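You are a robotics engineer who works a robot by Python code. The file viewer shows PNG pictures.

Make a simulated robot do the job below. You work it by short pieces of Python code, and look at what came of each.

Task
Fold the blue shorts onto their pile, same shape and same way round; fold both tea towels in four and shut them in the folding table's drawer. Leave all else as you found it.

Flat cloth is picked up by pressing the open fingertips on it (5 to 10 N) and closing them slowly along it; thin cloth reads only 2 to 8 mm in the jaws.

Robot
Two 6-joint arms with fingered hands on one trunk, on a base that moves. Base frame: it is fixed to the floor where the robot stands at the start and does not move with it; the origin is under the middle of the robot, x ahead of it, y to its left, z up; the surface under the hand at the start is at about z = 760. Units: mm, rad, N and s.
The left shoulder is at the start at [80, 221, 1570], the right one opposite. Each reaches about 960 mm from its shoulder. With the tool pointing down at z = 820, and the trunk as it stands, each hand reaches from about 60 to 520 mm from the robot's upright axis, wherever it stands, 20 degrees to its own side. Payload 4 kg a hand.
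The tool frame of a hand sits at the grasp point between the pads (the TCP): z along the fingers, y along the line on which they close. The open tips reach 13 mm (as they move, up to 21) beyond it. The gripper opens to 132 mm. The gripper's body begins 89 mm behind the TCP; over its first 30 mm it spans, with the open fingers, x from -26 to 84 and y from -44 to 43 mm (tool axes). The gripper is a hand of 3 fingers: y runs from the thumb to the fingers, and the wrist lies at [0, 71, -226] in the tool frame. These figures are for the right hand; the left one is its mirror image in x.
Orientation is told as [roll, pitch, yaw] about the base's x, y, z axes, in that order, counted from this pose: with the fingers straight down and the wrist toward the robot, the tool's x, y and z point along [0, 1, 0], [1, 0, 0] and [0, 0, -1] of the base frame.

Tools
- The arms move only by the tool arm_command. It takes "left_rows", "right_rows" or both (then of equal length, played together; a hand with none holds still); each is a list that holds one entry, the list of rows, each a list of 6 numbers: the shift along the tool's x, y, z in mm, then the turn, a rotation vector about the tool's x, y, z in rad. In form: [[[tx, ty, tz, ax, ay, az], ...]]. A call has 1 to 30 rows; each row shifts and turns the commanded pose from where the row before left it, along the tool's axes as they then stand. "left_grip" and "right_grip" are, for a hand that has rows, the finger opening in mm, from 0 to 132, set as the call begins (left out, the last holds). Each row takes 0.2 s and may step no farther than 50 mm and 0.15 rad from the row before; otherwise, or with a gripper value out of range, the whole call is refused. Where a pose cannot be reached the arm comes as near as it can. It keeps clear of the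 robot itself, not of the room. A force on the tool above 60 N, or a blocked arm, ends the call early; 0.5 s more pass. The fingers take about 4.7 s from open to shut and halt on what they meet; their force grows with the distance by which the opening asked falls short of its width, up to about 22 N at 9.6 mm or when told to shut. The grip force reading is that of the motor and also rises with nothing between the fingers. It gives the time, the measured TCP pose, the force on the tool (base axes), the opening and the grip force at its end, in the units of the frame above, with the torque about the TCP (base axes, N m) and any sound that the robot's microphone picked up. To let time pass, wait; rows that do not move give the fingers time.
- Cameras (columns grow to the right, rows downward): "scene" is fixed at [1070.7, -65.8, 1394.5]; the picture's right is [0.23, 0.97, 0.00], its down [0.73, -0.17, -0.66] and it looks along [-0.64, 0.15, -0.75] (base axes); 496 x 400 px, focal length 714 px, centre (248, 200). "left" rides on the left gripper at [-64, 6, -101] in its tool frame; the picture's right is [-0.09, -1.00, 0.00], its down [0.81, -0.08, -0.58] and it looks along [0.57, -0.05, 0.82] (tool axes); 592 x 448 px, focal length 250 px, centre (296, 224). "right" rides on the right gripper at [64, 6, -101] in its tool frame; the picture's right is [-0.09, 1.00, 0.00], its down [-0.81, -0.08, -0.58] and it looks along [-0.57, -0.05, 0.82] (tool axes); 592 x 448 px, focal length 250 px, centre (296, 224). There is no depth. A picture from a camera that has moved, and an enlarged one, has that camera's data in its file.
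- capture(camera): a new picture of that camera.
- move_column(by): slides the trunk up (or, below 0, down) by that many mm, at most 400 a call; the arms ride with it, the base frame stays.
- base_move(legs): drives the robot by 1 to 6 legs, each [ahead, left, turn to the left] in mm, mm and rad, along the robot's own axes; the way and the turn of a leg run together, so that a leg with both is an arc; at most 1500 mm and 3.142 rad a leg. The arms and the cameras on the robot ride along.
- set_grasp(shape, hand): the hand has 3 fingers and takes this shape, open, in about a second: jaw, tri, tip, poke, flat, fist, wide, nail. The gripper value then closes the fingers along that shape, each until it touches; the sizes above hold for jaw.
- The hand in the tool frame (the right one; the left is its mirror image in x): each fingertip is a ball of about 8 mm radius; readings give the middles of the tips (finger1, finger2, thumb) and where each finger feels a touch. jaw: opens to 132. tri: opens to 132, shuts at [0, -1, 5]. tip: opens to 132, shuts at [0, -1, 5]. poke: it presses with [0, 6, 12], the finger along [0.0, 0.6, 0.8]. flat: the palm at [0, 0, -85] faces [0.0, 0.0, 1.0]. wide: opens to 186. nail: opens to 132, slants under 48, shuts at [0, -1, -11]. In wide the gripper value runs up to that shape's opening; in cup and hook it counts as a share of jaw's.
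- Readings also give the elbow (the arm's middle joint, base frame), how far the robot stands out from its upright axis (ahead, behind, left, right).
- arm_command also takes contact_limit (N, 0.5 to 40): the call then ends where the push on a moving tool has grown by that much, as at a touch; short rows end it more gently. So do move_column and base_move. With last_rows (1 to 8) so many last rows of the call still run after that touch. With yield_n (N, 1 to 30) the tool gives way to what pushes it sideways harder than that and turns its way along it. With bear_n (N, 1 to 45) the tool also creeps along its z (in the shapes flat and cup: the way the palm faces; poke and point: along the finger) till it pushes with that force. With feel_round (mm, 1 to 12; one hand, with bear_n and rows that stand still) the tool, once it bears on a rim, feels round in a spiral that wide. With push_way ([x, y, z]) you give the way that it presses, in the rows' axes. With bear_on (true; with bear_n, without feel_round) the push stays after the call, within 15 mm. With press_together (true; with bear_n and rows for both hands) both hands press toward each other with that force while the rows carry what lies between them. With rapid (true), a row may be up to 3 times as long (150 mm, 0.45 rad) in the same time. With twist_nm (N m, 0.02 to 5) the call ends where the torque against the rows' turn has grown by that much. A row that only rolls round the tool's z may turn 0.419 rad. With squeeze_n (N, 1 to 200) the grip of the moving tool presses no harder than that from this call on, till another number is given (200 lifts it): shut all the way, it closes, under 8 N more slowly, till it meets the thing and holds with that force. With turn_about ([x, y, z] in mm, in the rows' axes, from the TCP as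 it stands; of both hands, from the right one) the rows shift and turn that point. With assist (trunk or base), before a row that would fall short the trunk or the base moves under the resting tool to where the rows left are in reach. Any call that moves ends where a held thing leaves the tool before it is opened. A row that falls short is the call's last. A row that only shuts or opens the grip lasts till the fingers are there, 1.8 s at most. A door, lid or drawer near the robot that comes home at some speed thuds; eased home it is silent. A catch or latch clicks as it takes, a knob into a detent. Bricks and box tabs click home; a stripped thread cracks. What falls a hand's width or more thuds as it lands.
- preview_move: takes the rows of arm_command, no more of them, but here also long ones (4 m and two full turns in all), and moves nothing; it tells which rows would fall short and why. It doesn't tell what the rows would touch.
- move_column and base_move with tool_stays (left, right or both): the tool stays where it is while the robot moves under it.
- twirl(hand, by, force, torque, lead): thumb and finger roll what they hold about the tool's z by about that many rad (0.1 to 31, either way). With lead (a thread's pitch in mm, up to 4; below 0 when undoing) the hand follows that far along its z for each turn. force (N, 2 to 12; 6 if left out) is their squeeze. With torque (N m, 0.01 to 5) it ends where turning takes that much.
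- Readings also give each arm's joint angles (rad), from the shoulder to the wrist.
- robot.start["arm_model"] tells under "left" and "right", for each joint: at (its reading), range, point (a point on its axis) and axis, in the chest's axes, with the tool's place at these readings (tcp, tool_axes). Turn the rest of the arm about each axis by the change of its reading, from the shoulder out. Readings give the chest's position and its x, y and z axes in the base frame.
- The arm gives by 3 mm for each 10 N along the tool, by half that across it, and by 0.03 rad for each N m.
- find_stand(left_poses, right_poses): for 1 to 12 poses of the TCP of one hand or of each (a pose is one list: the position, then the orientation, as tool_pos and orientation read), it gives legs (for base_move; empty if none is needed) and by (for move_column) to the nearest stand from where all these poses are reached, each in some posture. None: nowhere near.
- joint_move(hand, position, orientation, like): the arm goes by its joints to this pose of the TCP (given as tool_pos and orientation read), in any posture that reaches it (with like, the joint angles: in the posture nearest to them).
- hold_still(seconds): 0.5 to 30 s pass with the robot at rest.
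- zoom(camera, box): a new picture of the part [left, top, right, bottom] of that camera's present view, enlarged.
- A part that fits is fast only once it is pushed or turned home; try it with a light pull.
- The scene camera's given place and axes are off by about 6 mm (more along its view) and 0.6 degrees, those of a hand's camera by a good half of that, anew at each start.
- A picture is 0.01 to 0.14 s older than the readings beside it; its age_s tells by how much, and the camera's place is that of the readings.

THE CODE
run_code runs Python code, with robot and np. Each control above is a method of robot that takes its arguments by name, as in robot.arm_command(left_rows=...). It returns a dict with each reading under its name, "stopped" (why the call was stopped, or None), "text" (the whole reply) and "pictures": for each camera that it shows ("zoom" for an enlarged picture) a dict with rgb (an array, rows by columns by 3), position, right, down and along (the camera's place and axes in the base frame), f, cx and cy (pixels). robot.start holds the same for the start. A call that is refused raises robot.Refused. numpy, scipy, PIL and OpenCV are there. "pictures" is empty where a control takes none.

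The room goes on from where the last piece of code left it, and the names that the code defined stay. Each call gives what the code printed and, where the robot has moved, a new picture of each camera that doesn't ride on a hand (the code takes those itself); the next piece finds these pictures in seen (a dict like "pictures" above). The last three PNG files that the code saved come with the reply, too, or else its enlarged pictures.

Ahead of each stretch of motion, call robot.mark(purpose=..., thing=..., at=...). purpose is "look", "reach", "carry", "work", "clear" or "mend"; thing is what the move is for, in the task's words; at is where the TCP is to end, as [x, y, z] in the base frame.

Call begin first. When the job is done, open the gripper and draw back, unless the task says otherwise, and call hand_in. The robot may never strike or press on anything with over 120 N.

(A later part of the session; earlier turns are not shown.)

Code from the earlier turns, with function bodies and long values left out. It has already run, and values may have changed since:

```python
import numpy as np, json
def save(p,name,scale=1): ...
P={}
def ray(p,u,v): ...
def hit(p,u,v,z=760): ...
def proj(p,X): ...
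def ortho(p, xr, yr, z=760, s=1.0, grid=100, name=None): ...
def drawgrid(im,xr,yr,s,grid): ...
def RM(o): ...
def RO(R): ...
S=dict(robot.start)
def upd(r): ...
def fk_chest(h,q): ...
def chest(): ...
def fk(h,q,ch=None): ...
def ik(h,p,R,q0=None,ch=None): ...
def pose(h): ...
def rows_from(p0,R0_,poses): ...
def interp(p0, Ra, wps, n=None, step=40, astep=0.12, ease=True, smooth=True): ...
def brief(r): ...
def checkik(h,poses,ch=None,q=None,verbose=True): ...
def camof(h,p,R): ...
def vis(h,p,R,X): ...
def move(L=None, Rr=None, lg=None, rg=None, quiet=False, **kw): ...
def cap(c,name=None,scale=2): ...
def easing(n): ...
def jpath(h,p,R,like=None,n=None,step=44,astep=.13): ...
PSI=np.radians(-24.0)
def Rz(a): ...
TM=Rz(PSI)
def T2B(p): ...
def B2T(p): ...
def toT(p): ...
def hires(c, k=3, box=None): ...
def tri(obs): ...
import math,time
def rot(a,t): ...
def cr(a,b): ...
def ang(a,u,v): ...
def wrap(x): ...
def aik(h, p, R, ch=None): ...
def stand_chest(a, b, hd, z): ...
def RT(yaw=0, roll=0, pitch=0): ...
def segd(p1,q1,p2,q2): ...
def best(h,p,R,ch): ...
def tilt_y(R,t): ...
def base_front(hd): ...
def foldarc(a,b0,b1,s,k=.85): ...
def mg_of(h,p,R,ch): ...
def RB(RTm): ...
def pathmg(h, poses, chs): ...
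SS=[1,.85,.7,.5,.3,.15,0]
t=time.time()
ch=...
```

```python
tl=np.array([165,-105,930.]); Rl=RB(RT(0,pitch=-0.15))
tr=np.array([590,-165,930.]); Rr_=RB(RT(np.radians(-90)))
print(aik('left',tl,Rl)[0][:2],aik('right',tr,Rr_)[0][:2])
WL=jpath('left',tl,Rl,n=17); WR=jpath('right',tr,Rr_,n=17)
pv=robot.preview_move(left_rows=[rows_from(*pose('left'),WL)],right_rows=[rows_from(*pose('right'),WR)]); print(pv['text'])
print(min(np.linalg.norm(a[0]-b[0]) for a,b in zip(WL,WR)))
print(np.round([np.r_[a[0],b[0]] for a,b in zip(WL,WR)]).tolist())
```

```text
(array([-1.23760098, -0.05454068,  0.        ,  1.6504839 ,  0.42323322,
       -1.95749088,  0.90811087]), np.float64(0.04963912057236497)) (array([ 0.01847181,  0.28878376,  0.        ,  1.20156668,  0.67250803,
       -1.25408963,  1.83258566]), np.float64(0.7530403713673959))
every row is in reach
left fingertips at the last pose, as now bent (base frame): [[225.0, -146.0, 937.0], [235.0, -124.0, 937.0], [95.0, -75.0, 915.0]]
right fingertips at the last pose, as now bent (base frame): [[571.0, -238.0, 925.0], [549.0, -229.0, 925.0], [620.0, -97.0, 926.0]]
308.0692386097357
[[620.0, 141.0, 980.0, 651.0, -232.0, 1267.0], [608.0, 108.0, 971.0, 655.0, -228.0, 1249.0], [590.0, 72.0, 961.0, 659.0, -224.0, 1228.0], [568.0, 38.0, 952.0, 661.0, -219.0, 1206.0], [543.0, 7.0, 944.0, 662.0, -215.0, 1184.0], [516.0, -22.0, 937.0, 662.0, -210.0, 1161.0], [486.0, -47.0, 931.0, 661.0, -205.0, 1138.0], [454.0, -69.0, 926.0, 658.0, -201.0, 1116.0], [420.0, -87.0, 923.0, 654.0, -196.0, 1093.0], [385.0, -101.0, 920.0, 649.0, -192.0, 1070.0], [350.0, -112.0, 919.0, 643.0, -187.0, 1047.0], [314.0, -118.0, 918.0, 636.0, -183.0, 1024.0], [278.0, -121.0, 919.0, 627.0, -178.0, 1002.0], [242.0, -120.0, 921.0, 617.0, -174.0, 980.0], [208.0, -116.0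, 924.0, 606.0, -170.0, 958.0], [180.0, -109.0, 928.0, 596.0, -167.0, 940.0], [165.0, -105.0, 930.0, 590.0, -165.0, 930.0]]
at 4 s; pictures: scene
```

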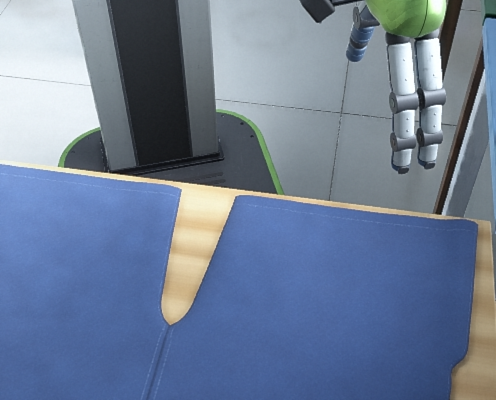

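```python
tl=np.array([172,-66,930.]); tr=np.array([612,-118,930.])
WL=jpath('left',tl,Rl,n=17); WR=jpath('right',tr,Rr_,n=17)
pv=robot.preview_move(left_rows=[rows_from(*pose('left'),WL)],right_rows=[rows_from(*pose('right'),WR)]); print(pv['text'])
robot.mark(purpose='reach',thing='blue shorts',at=tl.tolist())
r=move(L=WL,Rr=WR,lg=50,rg=50)
P['l2']=cap('left','a.png'); P['r2']=cap('right','b.png')
print(S['left_fingertips'],S['right_fingertips'],S['left_elbow'],S['right_elbow'])
```

```text
every row is in reach
left fingertips at the last pose, as now bent (base frame): [[232.0, -107.0, 937.0], [242.0, -85.0, 937.0], [102.0, -36.0, 915.0]]
right fingertips at the last pose, as now bent (base frame): [[593.0, -191.0, 925.0], [571.0, -182.0, 925.0], [642.0, -50.0, 926.0]]
t=9.2 stopped=None
left: p=[169.3, -65.9, 929.6] o=[0.0, -0.157, -0.415] F=[0.7, -0.4, 0.3] open=49.5 gf=0.0 q=[-1.194, -0.154, 0.0, 1.749, 0.401, -1.969, 0.866]
right: p=[612.0, -118.4, 930.1] o=[0.004, -0.004, -1.988] F=[-0.3, -0.4, 0.3] open=49.6 gf=0.1 q=[-0.079, 0.356, 0.0, 1.107, 0.656, -1.173, 1.894]
  left joints allow a turn about the tool's z of: [0.0, -2.094]
  right joints allow a turn about the tool's z of: [0.873, -1.222]
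  trunk travel left (down, up): [-822.0, 18.0]
  robot x, y, heading: [1.5, 0.7, -0.001]
  chest position: [2.8, -0.5, 1569.5]
[[-12.1, 32.8, 4.6], [12.2, 32.6, 4.7], [0.5, -33.9, 4.0]] [[12.0, 33.4, 6.0], [-12.0, 32.7, 5.3], [-0.3, -33.6, 3.8]] [73.0, 239.0, 1193.0] [246.0, -208.0, 1232.0]
at 9 s; pictures: scene, a.png, b.png
```

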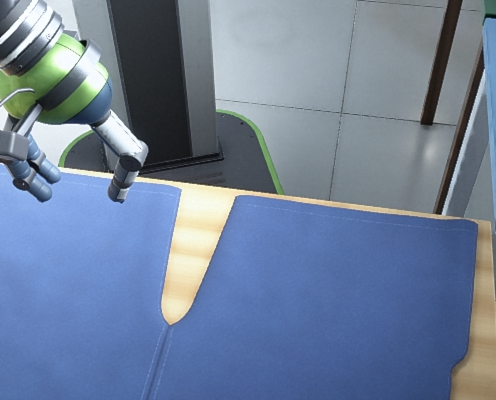

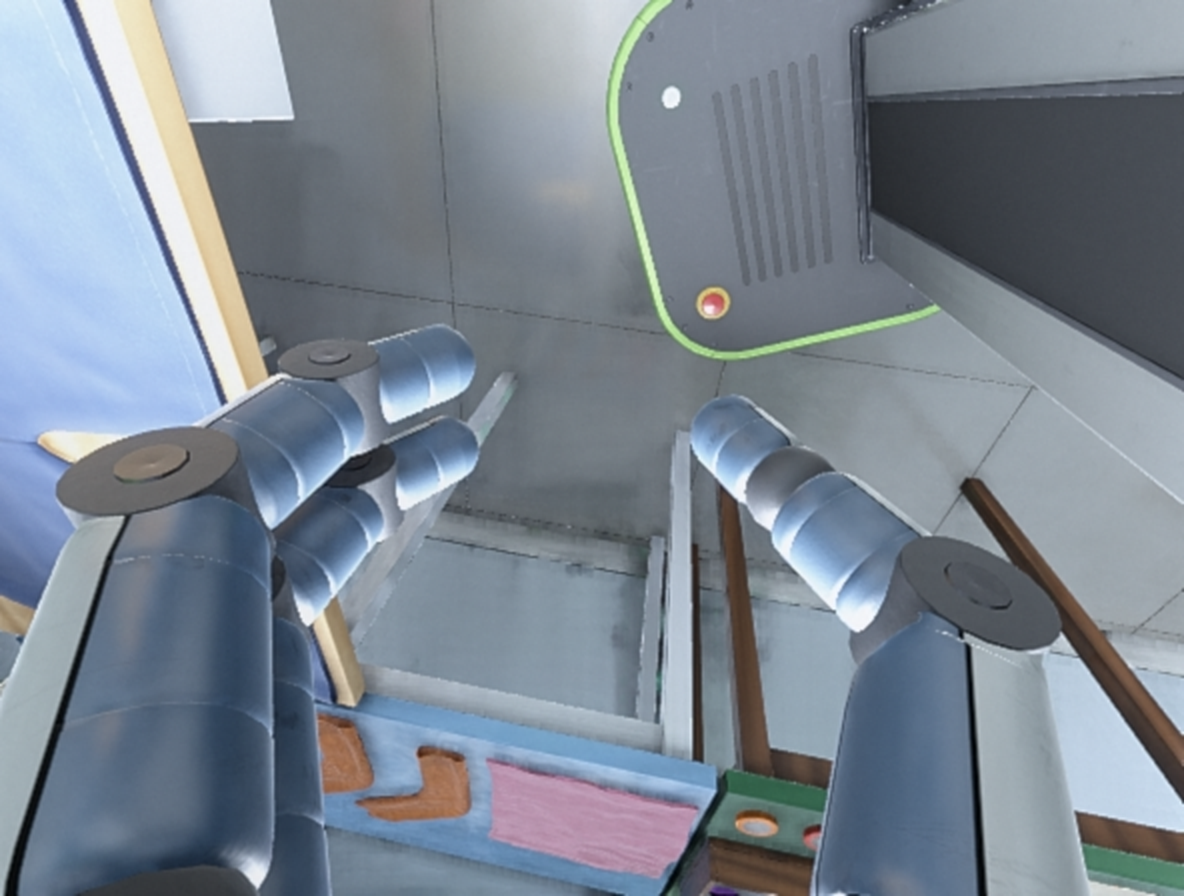

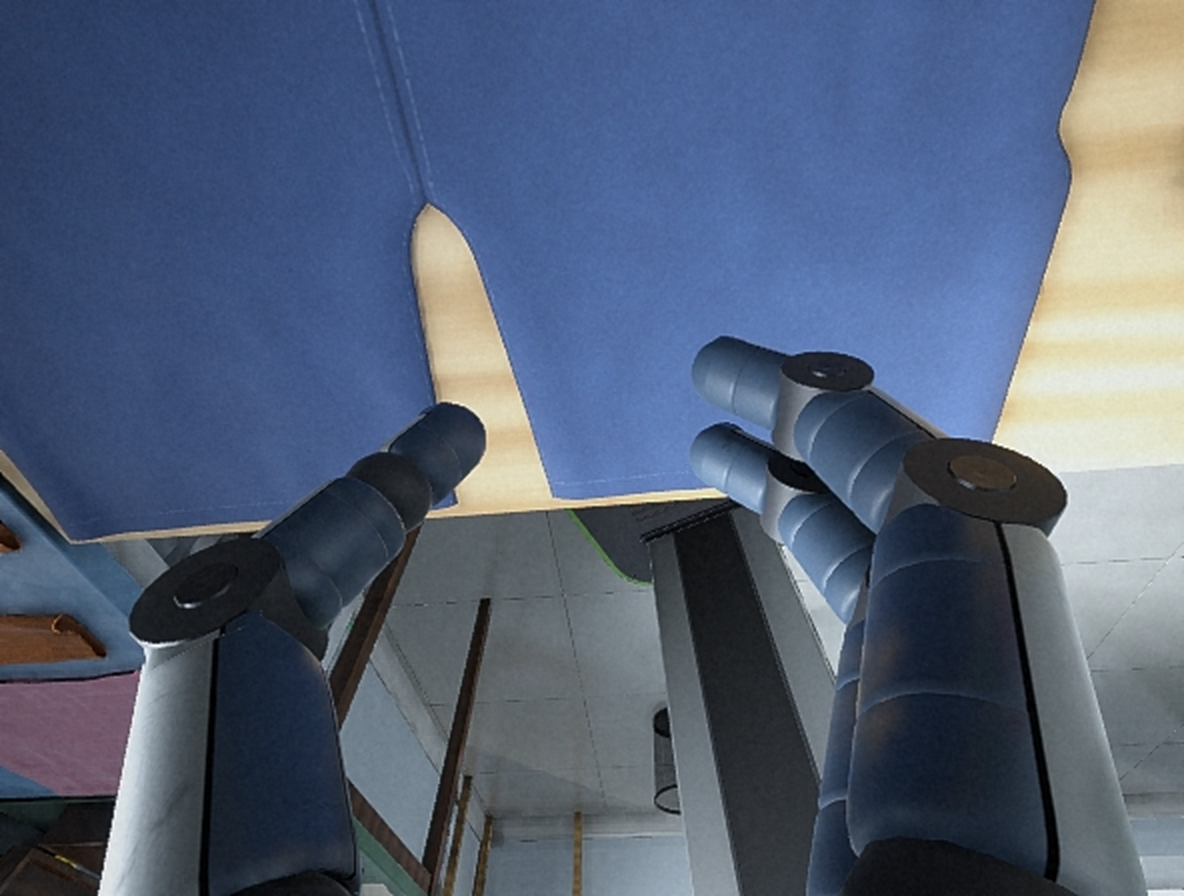

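```python
p=toT(P['l2'])
for nm,(u,v) in dict(leg1=(508,375),leg2=(268,345),leg3=(682,432),brown=(972,482)).items(): print(nm,hit(p,u/2,v/2,0).round())
def hit_a(p,u,v,a):
    d=ray(p,u,v); o=np.array(p['position']); return o+d*(a-o[0])/d[0]
for a in[436,445,455]:
  print(a,[hit_a(p,u/2,v/2,a).round().tolist() for u,v in[(293,119),(190,121),(270,0),(235,270),(205,270),(363,700)]])
ortho(p,(-200,1200),(-300,1100),z=0,s=.7,name='a.png');
z=robot.zoom(camera='left',box=[30,0,230,150])['pictures']['zoom']; save(z,'b.png',1.5)
```

```text
leg1 [483. 502.   0.]
leg2 [1098.  526.    0.]
leg3 [ 53. 580.   0.]
brown [-618.  585.    0.]
436 [[436.0, -23.0, 657.0], [436.0, -24.0, 744.0], [436.0, -85.0, 655.0], [436.0, 56.0, 745.0], [436.0, 50.0, 766.0], [436.0, 564.0, 752.0]]
445 [[445.0, -22.0, 644.0], [445.0, -23.0, 734.0], [445.0, -86.0, 642.0], [445.0, 60.0, 735.0], [445.0, 54.0, 757.0], [445.0, 585.0, 743.0]]
455 [[455.0, -21.0, 630.0], [455.0, -22.0, 723.0], [455.0, -87.0, 628.0], [455.0, 64.0, 724.0], [455.0, 58.0, 747.0], [455.0, 609.0, 732.0]]
at 9 s; pictures: a.png, b.png
```

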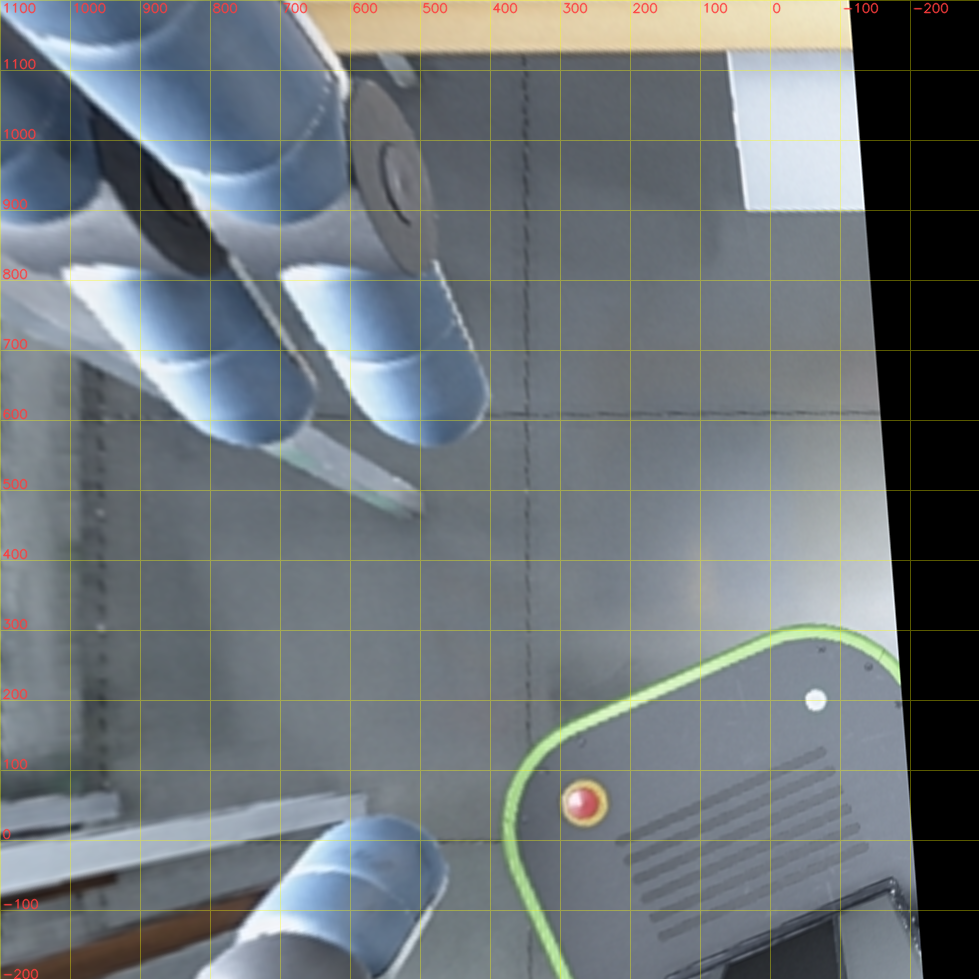

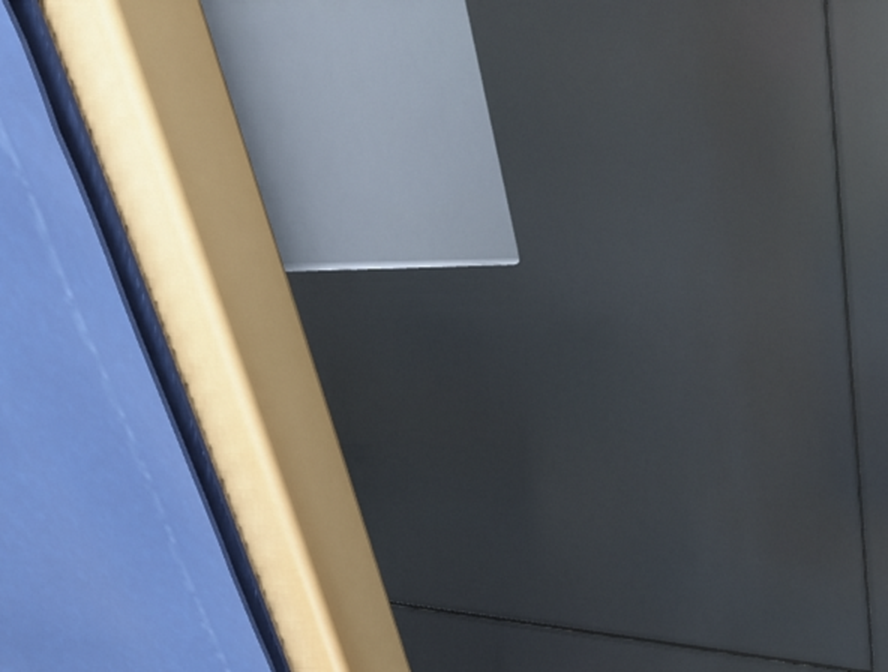

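```python
def base_now():
    x,y,h=S['robot x, y, heading']; t=B2T([x,y,0]); return t[0],t[1],h-PSI
def leg_to(a,b,hd=None,frm=None):
    a0,b0,h0=frm or base_now(); hd=h0 if hd is None else hd; dt=hd-h0
    d=Rz(-h0)@np.array([a-a0,b-b0,0])
    if abs(dt)>1e-3:
        # constant twist: d = V(dt) v
        V=np.array([[math.sin(dt),-(1-math.cos(dt))],[1-math.cos(dt),math.sin(dt)]])/dt
        v=np.linalg.solve(V,d[:2])
    else: v=d[:2]
    return [float(v[0]),float(v[1]),float(dt)]
def tp(h):
    p,R=pose(h); return B2T(p),TM.T@R
def st():
    a,b,h=base_now(); print('base T',round(a),round(b),round(math.degrees(h),1),'chest z',S['chest position'][2])
    for h in['left','right']:
        p,R=tp(h); print(' ',h,'T',p.round(1),'rpy deg',np.degrees(RO(R)).round(1),'open',S[h+'_opening'],'F',S[h+'_contact_force'],'q',S[h+'_joint angles'])
robot.mark(purpose='reach',thing='blue shorts',at=T2B([486,-78,820]).tolist())
r=upd(robot.base_move(legs=[leg_to(300,-90)])); print(r['stopped']); st()
r=upd(robot.move_column(by=-105)); print(r['stopped']); st()
P['l3']=cap('left','a.png'); P['r3']=cap('right','b.png')
```

```text
None
base T 297 -90 24.2 chest z 1569.6
  left T [477.7 -81.  929.9] rpy deg [-0.  -9.   0.2] open 49.5 F [0.3, -0.5, 0.5] q [-1.194, -0.154, 0.0, 1.751, 0.401, -1.969, 0.866]
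  right T [903.4  50.4 930.4] rpy deg [ -0.   -0.1 -89.9] open 49.6 F [-0.3, 0.3, -0.7] q [-0.075, 0.358, 0.0, 1.105, 0.658, -1.175, 1.892]
None
base T 297 -90 24.2 chest z 1464.5
  left T [478.5 -81.1 825.4] rpy deg [-0.1 -9.   0.2] open 49.5 F [0.5, -0.4, 0.7] q [-1.194, -0.154, 0.0, 1.752, 0.403, -1.97, 0.866]
  right T [903.9  50.4 825.5] rpy deg [ -0.1  -0.1 -89.9] open 49.6 F [-0.8, 0.8, -0.3] q [-0.075, 0.356, 0.0, 1.108, 0.658, -1.176, 1.894]
at 14 s; pictures: scene, a.png, b.png
```

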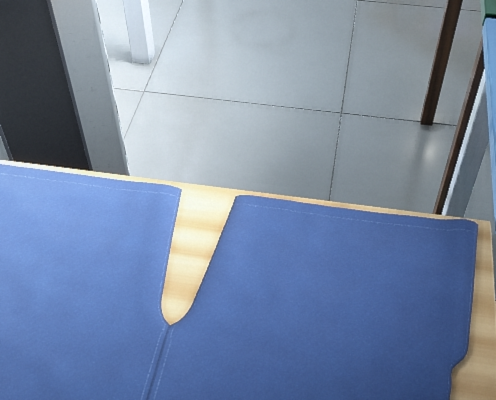

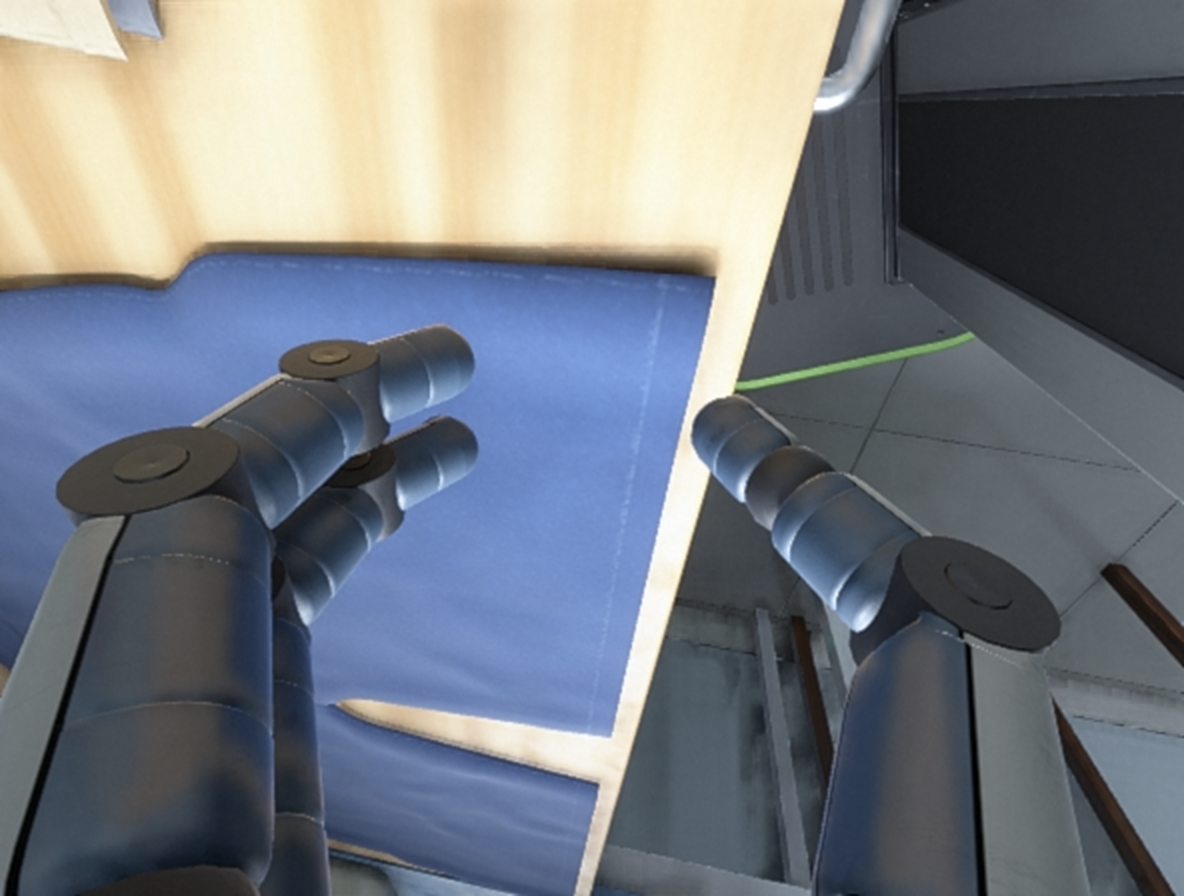

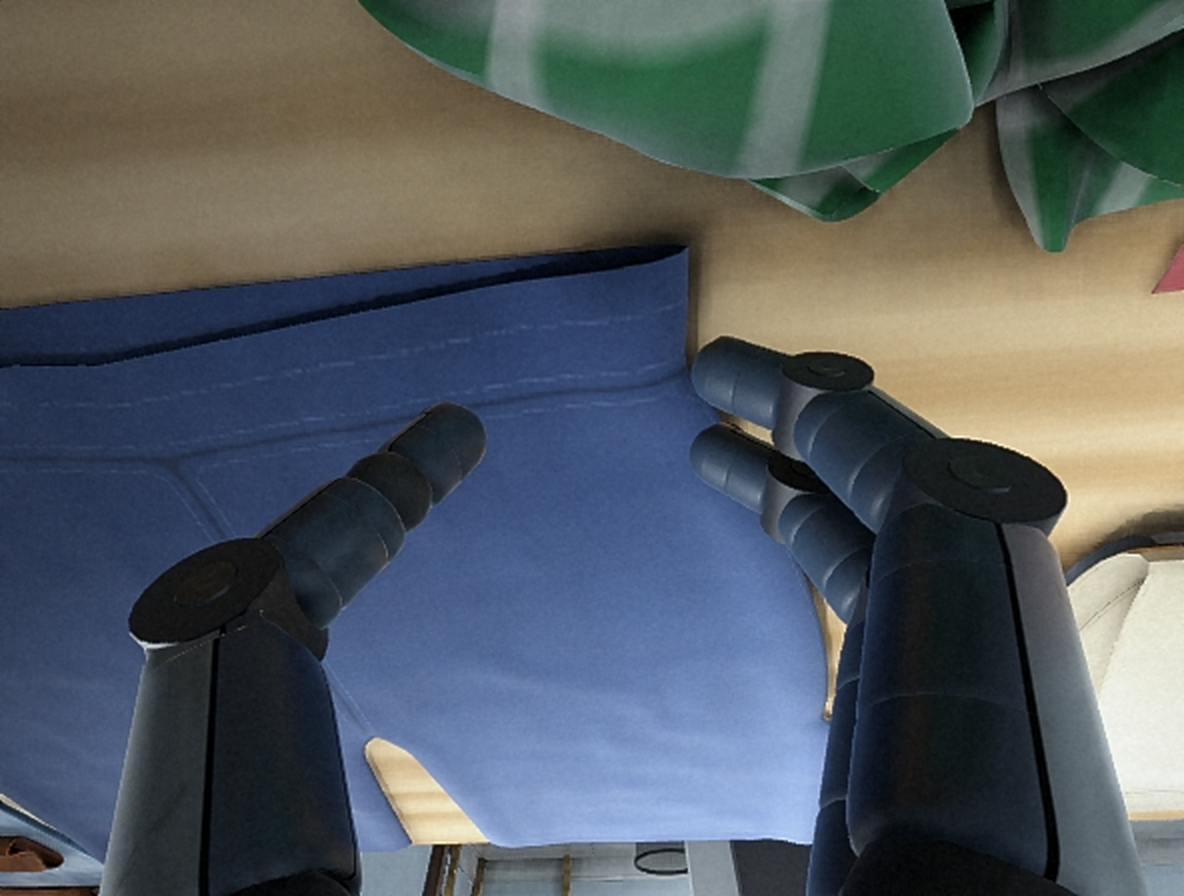

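```python
print('white leg',B2T(hit(seen['scene'],143,62,0)).round())
ortho(toT(P['l3']),(400,660),(-200,60),z=768,s=3.5,grid=20,name='a.png');
ortho(toT(P['r3']),(780,1000),(-80,240),z=768,s=3.5,grid=20,name='b.png');
X,e=tri([(toT(P['l3']),716/2,277/2),(toT(P['r1']),489/2,679/2),(toT(P['right']),391/2,389/2)]); print('hem',X,e)
X,e=tri([(toT(P['r3']),688/2,247/2),(toT(P['r1']),531/2,283/2)]); print('waist',X,e)
X,e=tri([(toT(P['r3']),172/2,462/2),(toT(P['r1']),352/2,253/2)]); print('waist centre seam',X,e)
X,e=tri([(toT(P['r2']),429/2,204/2),(toT(P['scene']),340/2,650/2),(toT(P['r3']),370/2,739/2)]); print('crotch',X,e)
ortho(toT(P['scene']),(400,760),(-80,600),z=765,s=2,grid=20,name='c.png');
```

```text
white leg [-693. -281.   -0.]
hem [ 449.26621767 -103.99075788  769.92854155] [1.4, 2.3, 1.0]
waist [928.02730948  19.19130752 769.02952829] [1.0, 1.0]
waist centre seam [865.05642971 218.14805895 769.30634516] [1.5, 1.5]
crotch [638.53266601 221.307593   764.09184137] [4.8, 6.6, 4.7]
at 14 s; pictures: a.png, b.png, c.png
```

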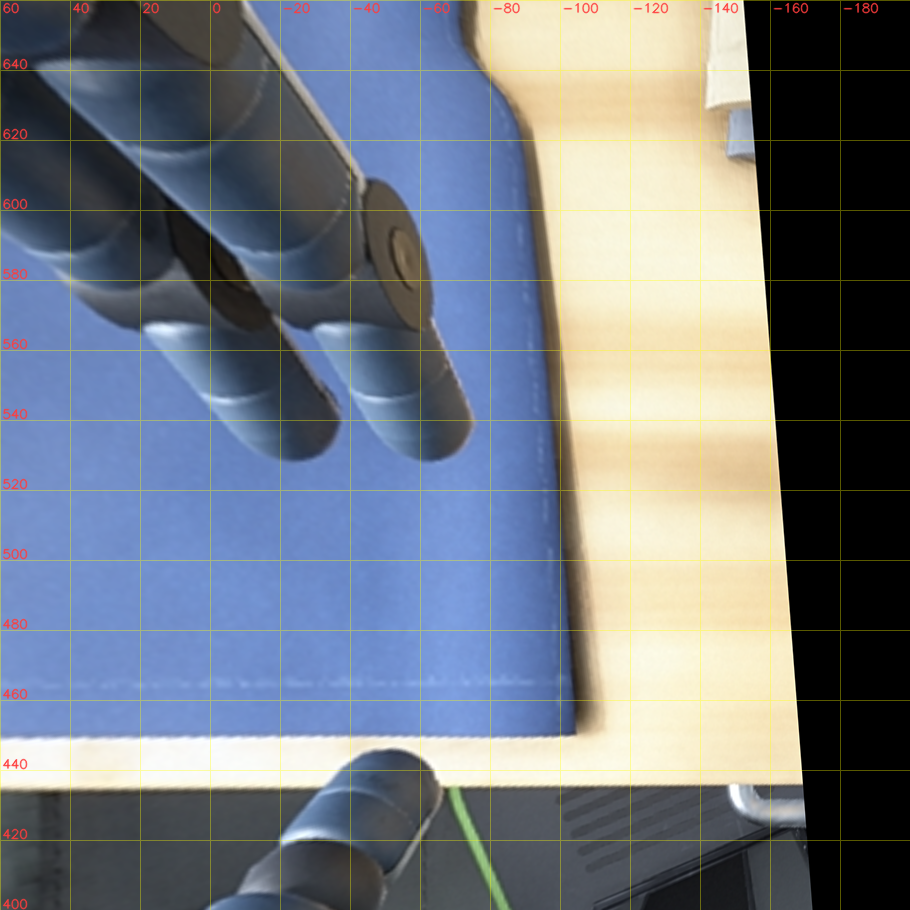

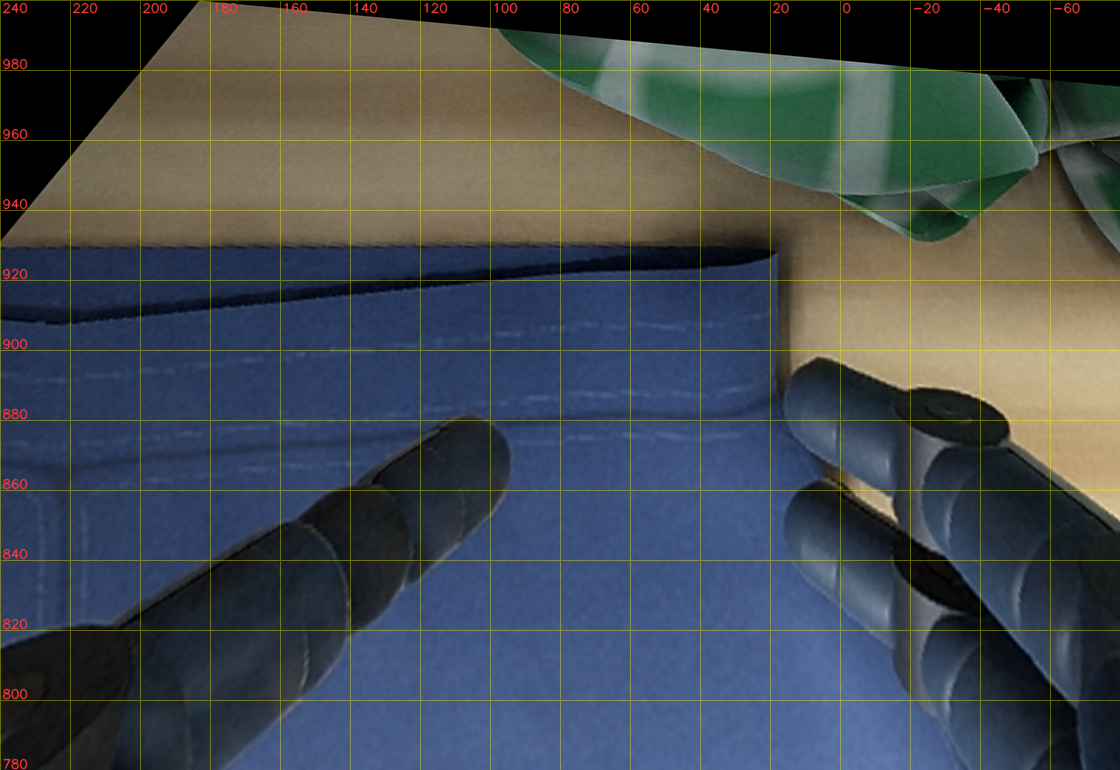

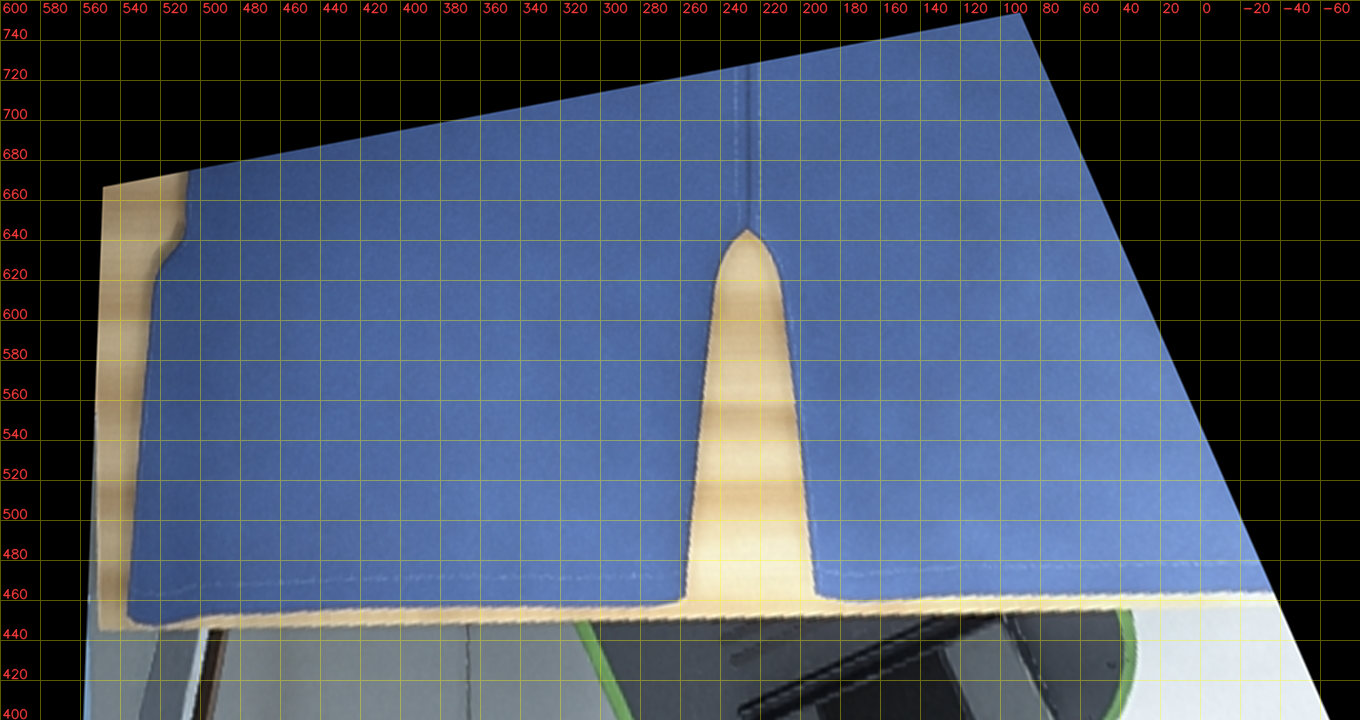

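```python
def TP(poses): return [(T2B(p),TM@R) for p,R in poses]
def go(h,wps,**kw):
    p,R=tp(h); return TP(interp(p,R,[(np.array(w[0],float),w[1]) for w in wps],**kw))
def rad(d): return math.radians(d)
def chk(h,poses):
    ms=[];qs=[]
    for p,R in poses:
        s=aik(h,p,R)
        if not s: ms.append(-9); continue
        q0=np.array(S[h+'_joint angles']) if not qs else qs[-1]
        o=min(s,key=lambda o:np.abs(o[0]-q0).sum()); ms.append(o[1]); qs.append(o[0])
    jump=np.abs(np.diff(np.array([S[h+'_joint angles']]+qs),axis=0)).max() if qs else 0
    print(h,len(poses),'rows, min margin',round(min(ms),2),'max joint step',round(jump,2)); return min(ms)
def prev(L=None,Rr=None):
    a={}
    if L is not None and Rr is not None:
        n=max(len(L),len(Rr)); L=list(L)+[L[-1]]*(n-len(L)); Rr=list(Rr)+[Rr[-1]]*(n-len(Rr))
    if L is not None: a['left_rows']=[rows_from(*pose('left'),L)]
    if Rr is not None: a['right_rows']=[rows_from(*pose('right'),Rr)]
    t=robot.preview_move(**a)['text']; ok='every row is in reach' in t
    if not ok: print(t)
    return ok
def still(n): return [[[0,0,0,0,0,0]]*n]
WL=go('left',[([492,-79,783],RT(0))],n=9); WR=go('right',[([890,50,783],RT(rad(-140)))],n=9)
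chk('left',WL);chk('right',WR)
assert prev(WL,WR)
robot.mark(purpose='reach',thing='blue shorts',at=T2B([492,-79,773]).tolist())
r=move(L=WL,Rr=WR,quiet=True); print(r['stopped']); st()
r=upd(robot.arm_command(left_rows=still(4),right_rows=still(4),bear_n=7)); print(r['text']); st()
cap('left','a.png'); cap('right','b.png');
```

```text
left 9 rows, min margin 0.02 max joint step 0.04
right 9 rows, min margin -0.0 max joint step 0.18
None
base T 297 -90 24.2 chest z 1464.9
  left T [491.6 -79.1 782.7] rpy deg [-0.2  0.1  0.2] open 49.5 F [0.4, -0.3, 0.4] q [-1.089, -0.037, 0.0, 1.484, 0.456, -1.984, 0.742]
  right T [890.4  49.8 782.7] rpy deg [   0.     0.4 -140. ] open 49.6 F [0.2, 0.1, 0.8] q [-0.192, 0.244, 0.0, 1.138, 0.089, -0.679, 3.004]
clock: 17.4
left_tool_pos: [416.4, -272.4, 776.2]
left_orientation: [-0.002, 0.0, -0.415]
left_contact_force: [1.1, 0.7, 6.1]
left_mean force: [0.52, 0.03, 2.06]
left_wrist_torque: [0.1, -0.03, -0.01]
left_opening: 49.6
left_gripper_force: 0.0
left_shape: jaw
left_fingertips: [[-12.1, 32.8, 4.6], [12.2, 32.6, 4.7], [0.5, -33.9, 4.0]]
left_joint angles: [-1.091, -0.031, 0.0, 1.456, 0.45, -1.965, 0.733]
left_elbow: [327.0, -5.0, 1089.0]
right_tool_pos: [834.5, -316.1, 775.9]
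right_orientation: [0.002, 0.005, -2.861]
right_contact_force: [-2.0, -0.4, 10.1]
right_mean force: [-0.66, -0.08, 3.24]
right_wrist_torque: [-0.13, 0.2, 0.02]
right_opening: 50.2
right_gripper_force: 0.0
right_shape: jaw
right_fingertips: [[12.0, 33.4, 6.0], [-12.0, 32.7, 5.3], [0.3, -33.3, 4.0]]
right_joint angles: [-0.192, 0.26, 0.0, 1.093, 0.093, -0.651, 3.0]
right_elbow: [445.0, -398.0, 1113.0]
left joints allow a turn about the tool's z of: [0.0, -2.269]
right joints allow a turn about the tool's z of: [0.0, -1.745]
trunk travel left (down, up): [-717.0, 123.0]
robot x, y, heading: [234.9, -202.6, 0.004]
stands out: [670.0, 290.0, 320.0, 300.0]
chest position: [235.2, -202.9, 1465.3]
chest axes: [[1.0, 0.0001, -0.0005], [-0.0001, 1.0, 0.0001], [0.0005, -0.0001, 1.0]]
base T 297 -90 24.2 chest z 1465.3
  left T [491.2 -79.5 776.2] rpy deg [-0.1  0.   0.2] open 49.6 F [1.1, 0.7, 6.1] q [-1.091, -0.031, 0.0, 1.456, 0.45, -1.965, 0.733]
  right T [890.9  50.7 775.9] rpy deg [ 1.000e-01  3.000e-01 -1.399e+02] open 50.2 F [-2.0, -0.4, 10.1] q [-0.192, 0.26, 0.0, 1.093, 0.093, -0.651, 3.0]
at 17 s; pictures: scene, a.png, b.png
```

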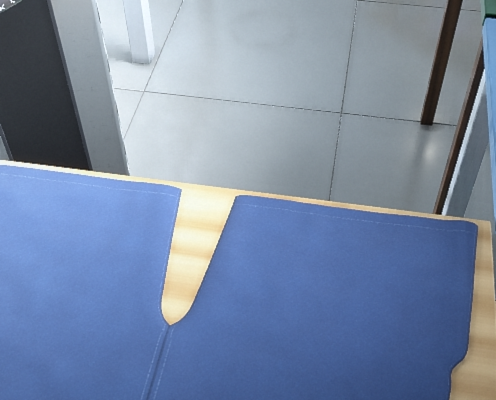

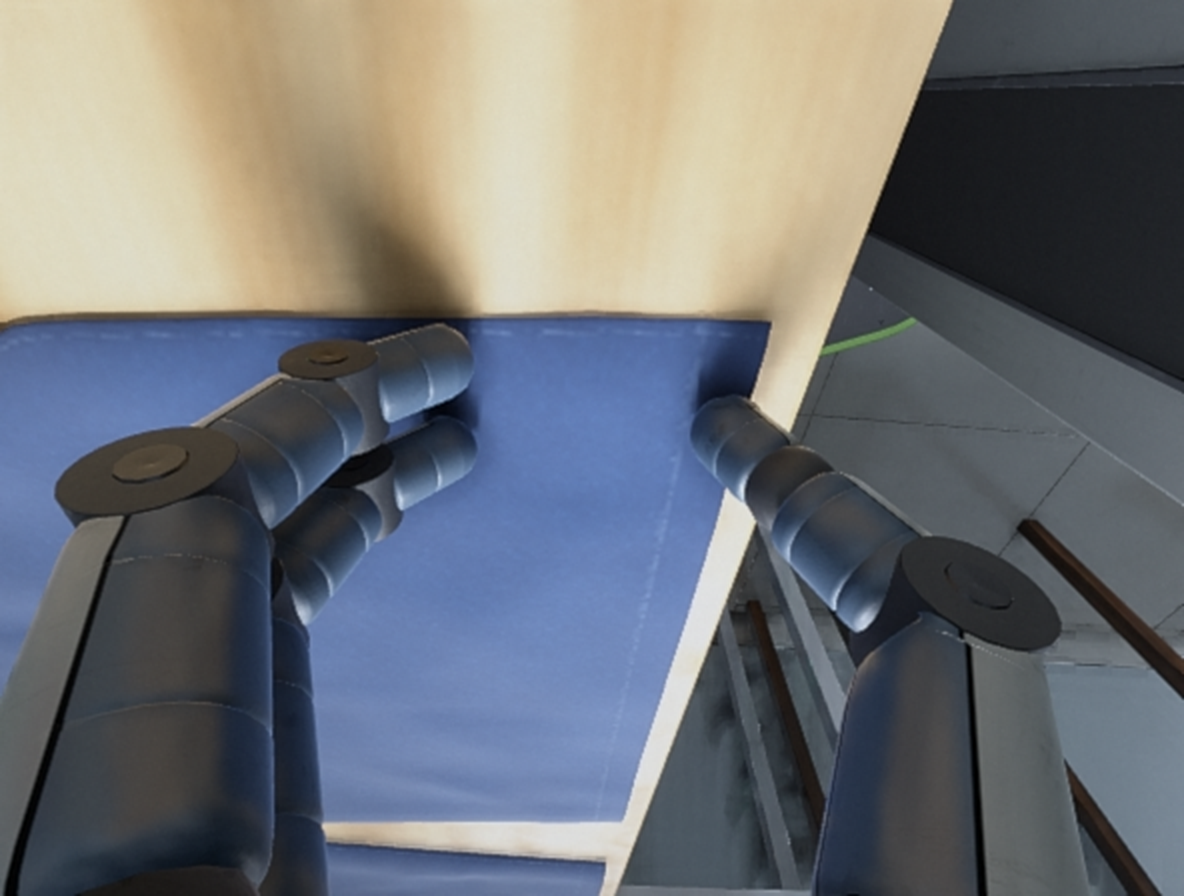

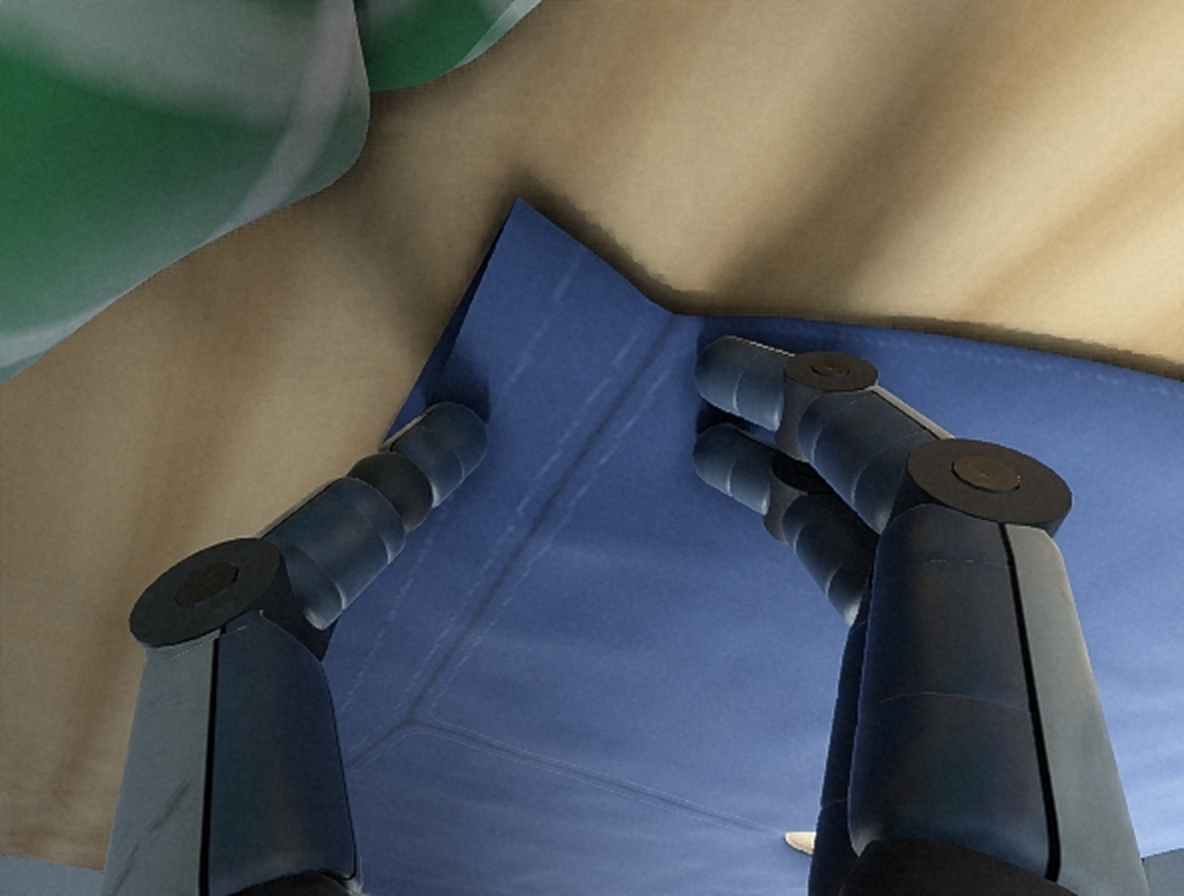

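```python
robot.mark(purpose='work',thing='blue shorts',at=T2B([506,-79,776]).tolist())
rowsL=[[[0,1.8,0,0,0,0]]*8+[[0]*6]*3]
r=upd(robot.arm_command(left_rows=rowsL,right_rows=still(11),left_grip=0,right_grip=0,bear_n=7)); print(r['text']); st()
cap('left','a.png'); cap('right','b.png');
```

```text
clock: 20.2
left_tool_pos: [430.8, -279.0, 776.5]
left_orientation: [-0.003, -0.002, -0.415]
left_contact_force: [3.2, -1.0, 5.1]
left_mean force: [2.13, -0.42, 7.16]
left_wrist_torque: [0.02, -0.03, -0.03]
left_opening: 0.2
left_gripper_force: 22.2
left_shape: jaw
left_fingertips: [[-13.2, 8.9, 5.8], [11.7, 10.8, 5.3], [0.5, -7.5, 3.6]]
left_joint angles: [-1.065, 0.0, 0.0, 1.424, 0.436, -1.972, 0.707]
left_elbow: [333.0, -15.0, 1090.0]
right_tool_pos: [832.8, -315.8, 776.4]
right_orientation: [-0.003, 0.0, -2.862]
right_contact_force: [-5.0, 2.2, 7.4]
right_mean force: [-3.76, 1.89, 7.75]
right_wrist_torque: [-0.16, 0.1, -0.05]
right_opening: 1.4
right_gripper_force: 22.0
right_shape: jaw
right_fingertips: [[12.1, 15.2, 6.4], [-12.2, 16.0, 5.3], [0.1, -3.2, 3.8]]
right_joint angles: [-0.192, 0.257, 0.0, 1.101, 0.094, -0.663, 3.002]
right_elbow: [444.0, -398.0, 1112.0]
left joints allow a turn about the tool's z of: [0.0, -2.269]
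right joints allow a turn about the tool's z of: [0.0, -1.745]
trunk travel left (down, up): [-717.0, 123.0]
robot x, y, heading: [234.9, -202.6, 0.004]
stands out: [650.0, 290.0, 320.0, 300.0]
chest position: [235.7, -203.0, 1464.9]
chest axes: [[1.0, 0.0002, -0.0008], [-0.0002, 1.0, 0.0001], [0.0008, -0.0001, 1.0]]
base T 297 -90 24.2 chest z 1464.9
  left T [507.  -79.7 776.5] rpy deg [-0.2 -0.1  0.2] open 0.2 F [3.2, -1.0, 5.1] q [-1.065, 0.0, 0.0, 1.424, 0.436, -1.972, 0.707]
  right T [889.2  50.2 776.4] rpy deg [  -0.2    0.  -140. ] open 1.4 F [-5.0, 2.2, 7.4] q [-0.192, 0.257, 0.0, 1.101, 0.094, -0.663, 3.002]
at 20 s; pictures: scene, a.png, b.png
```

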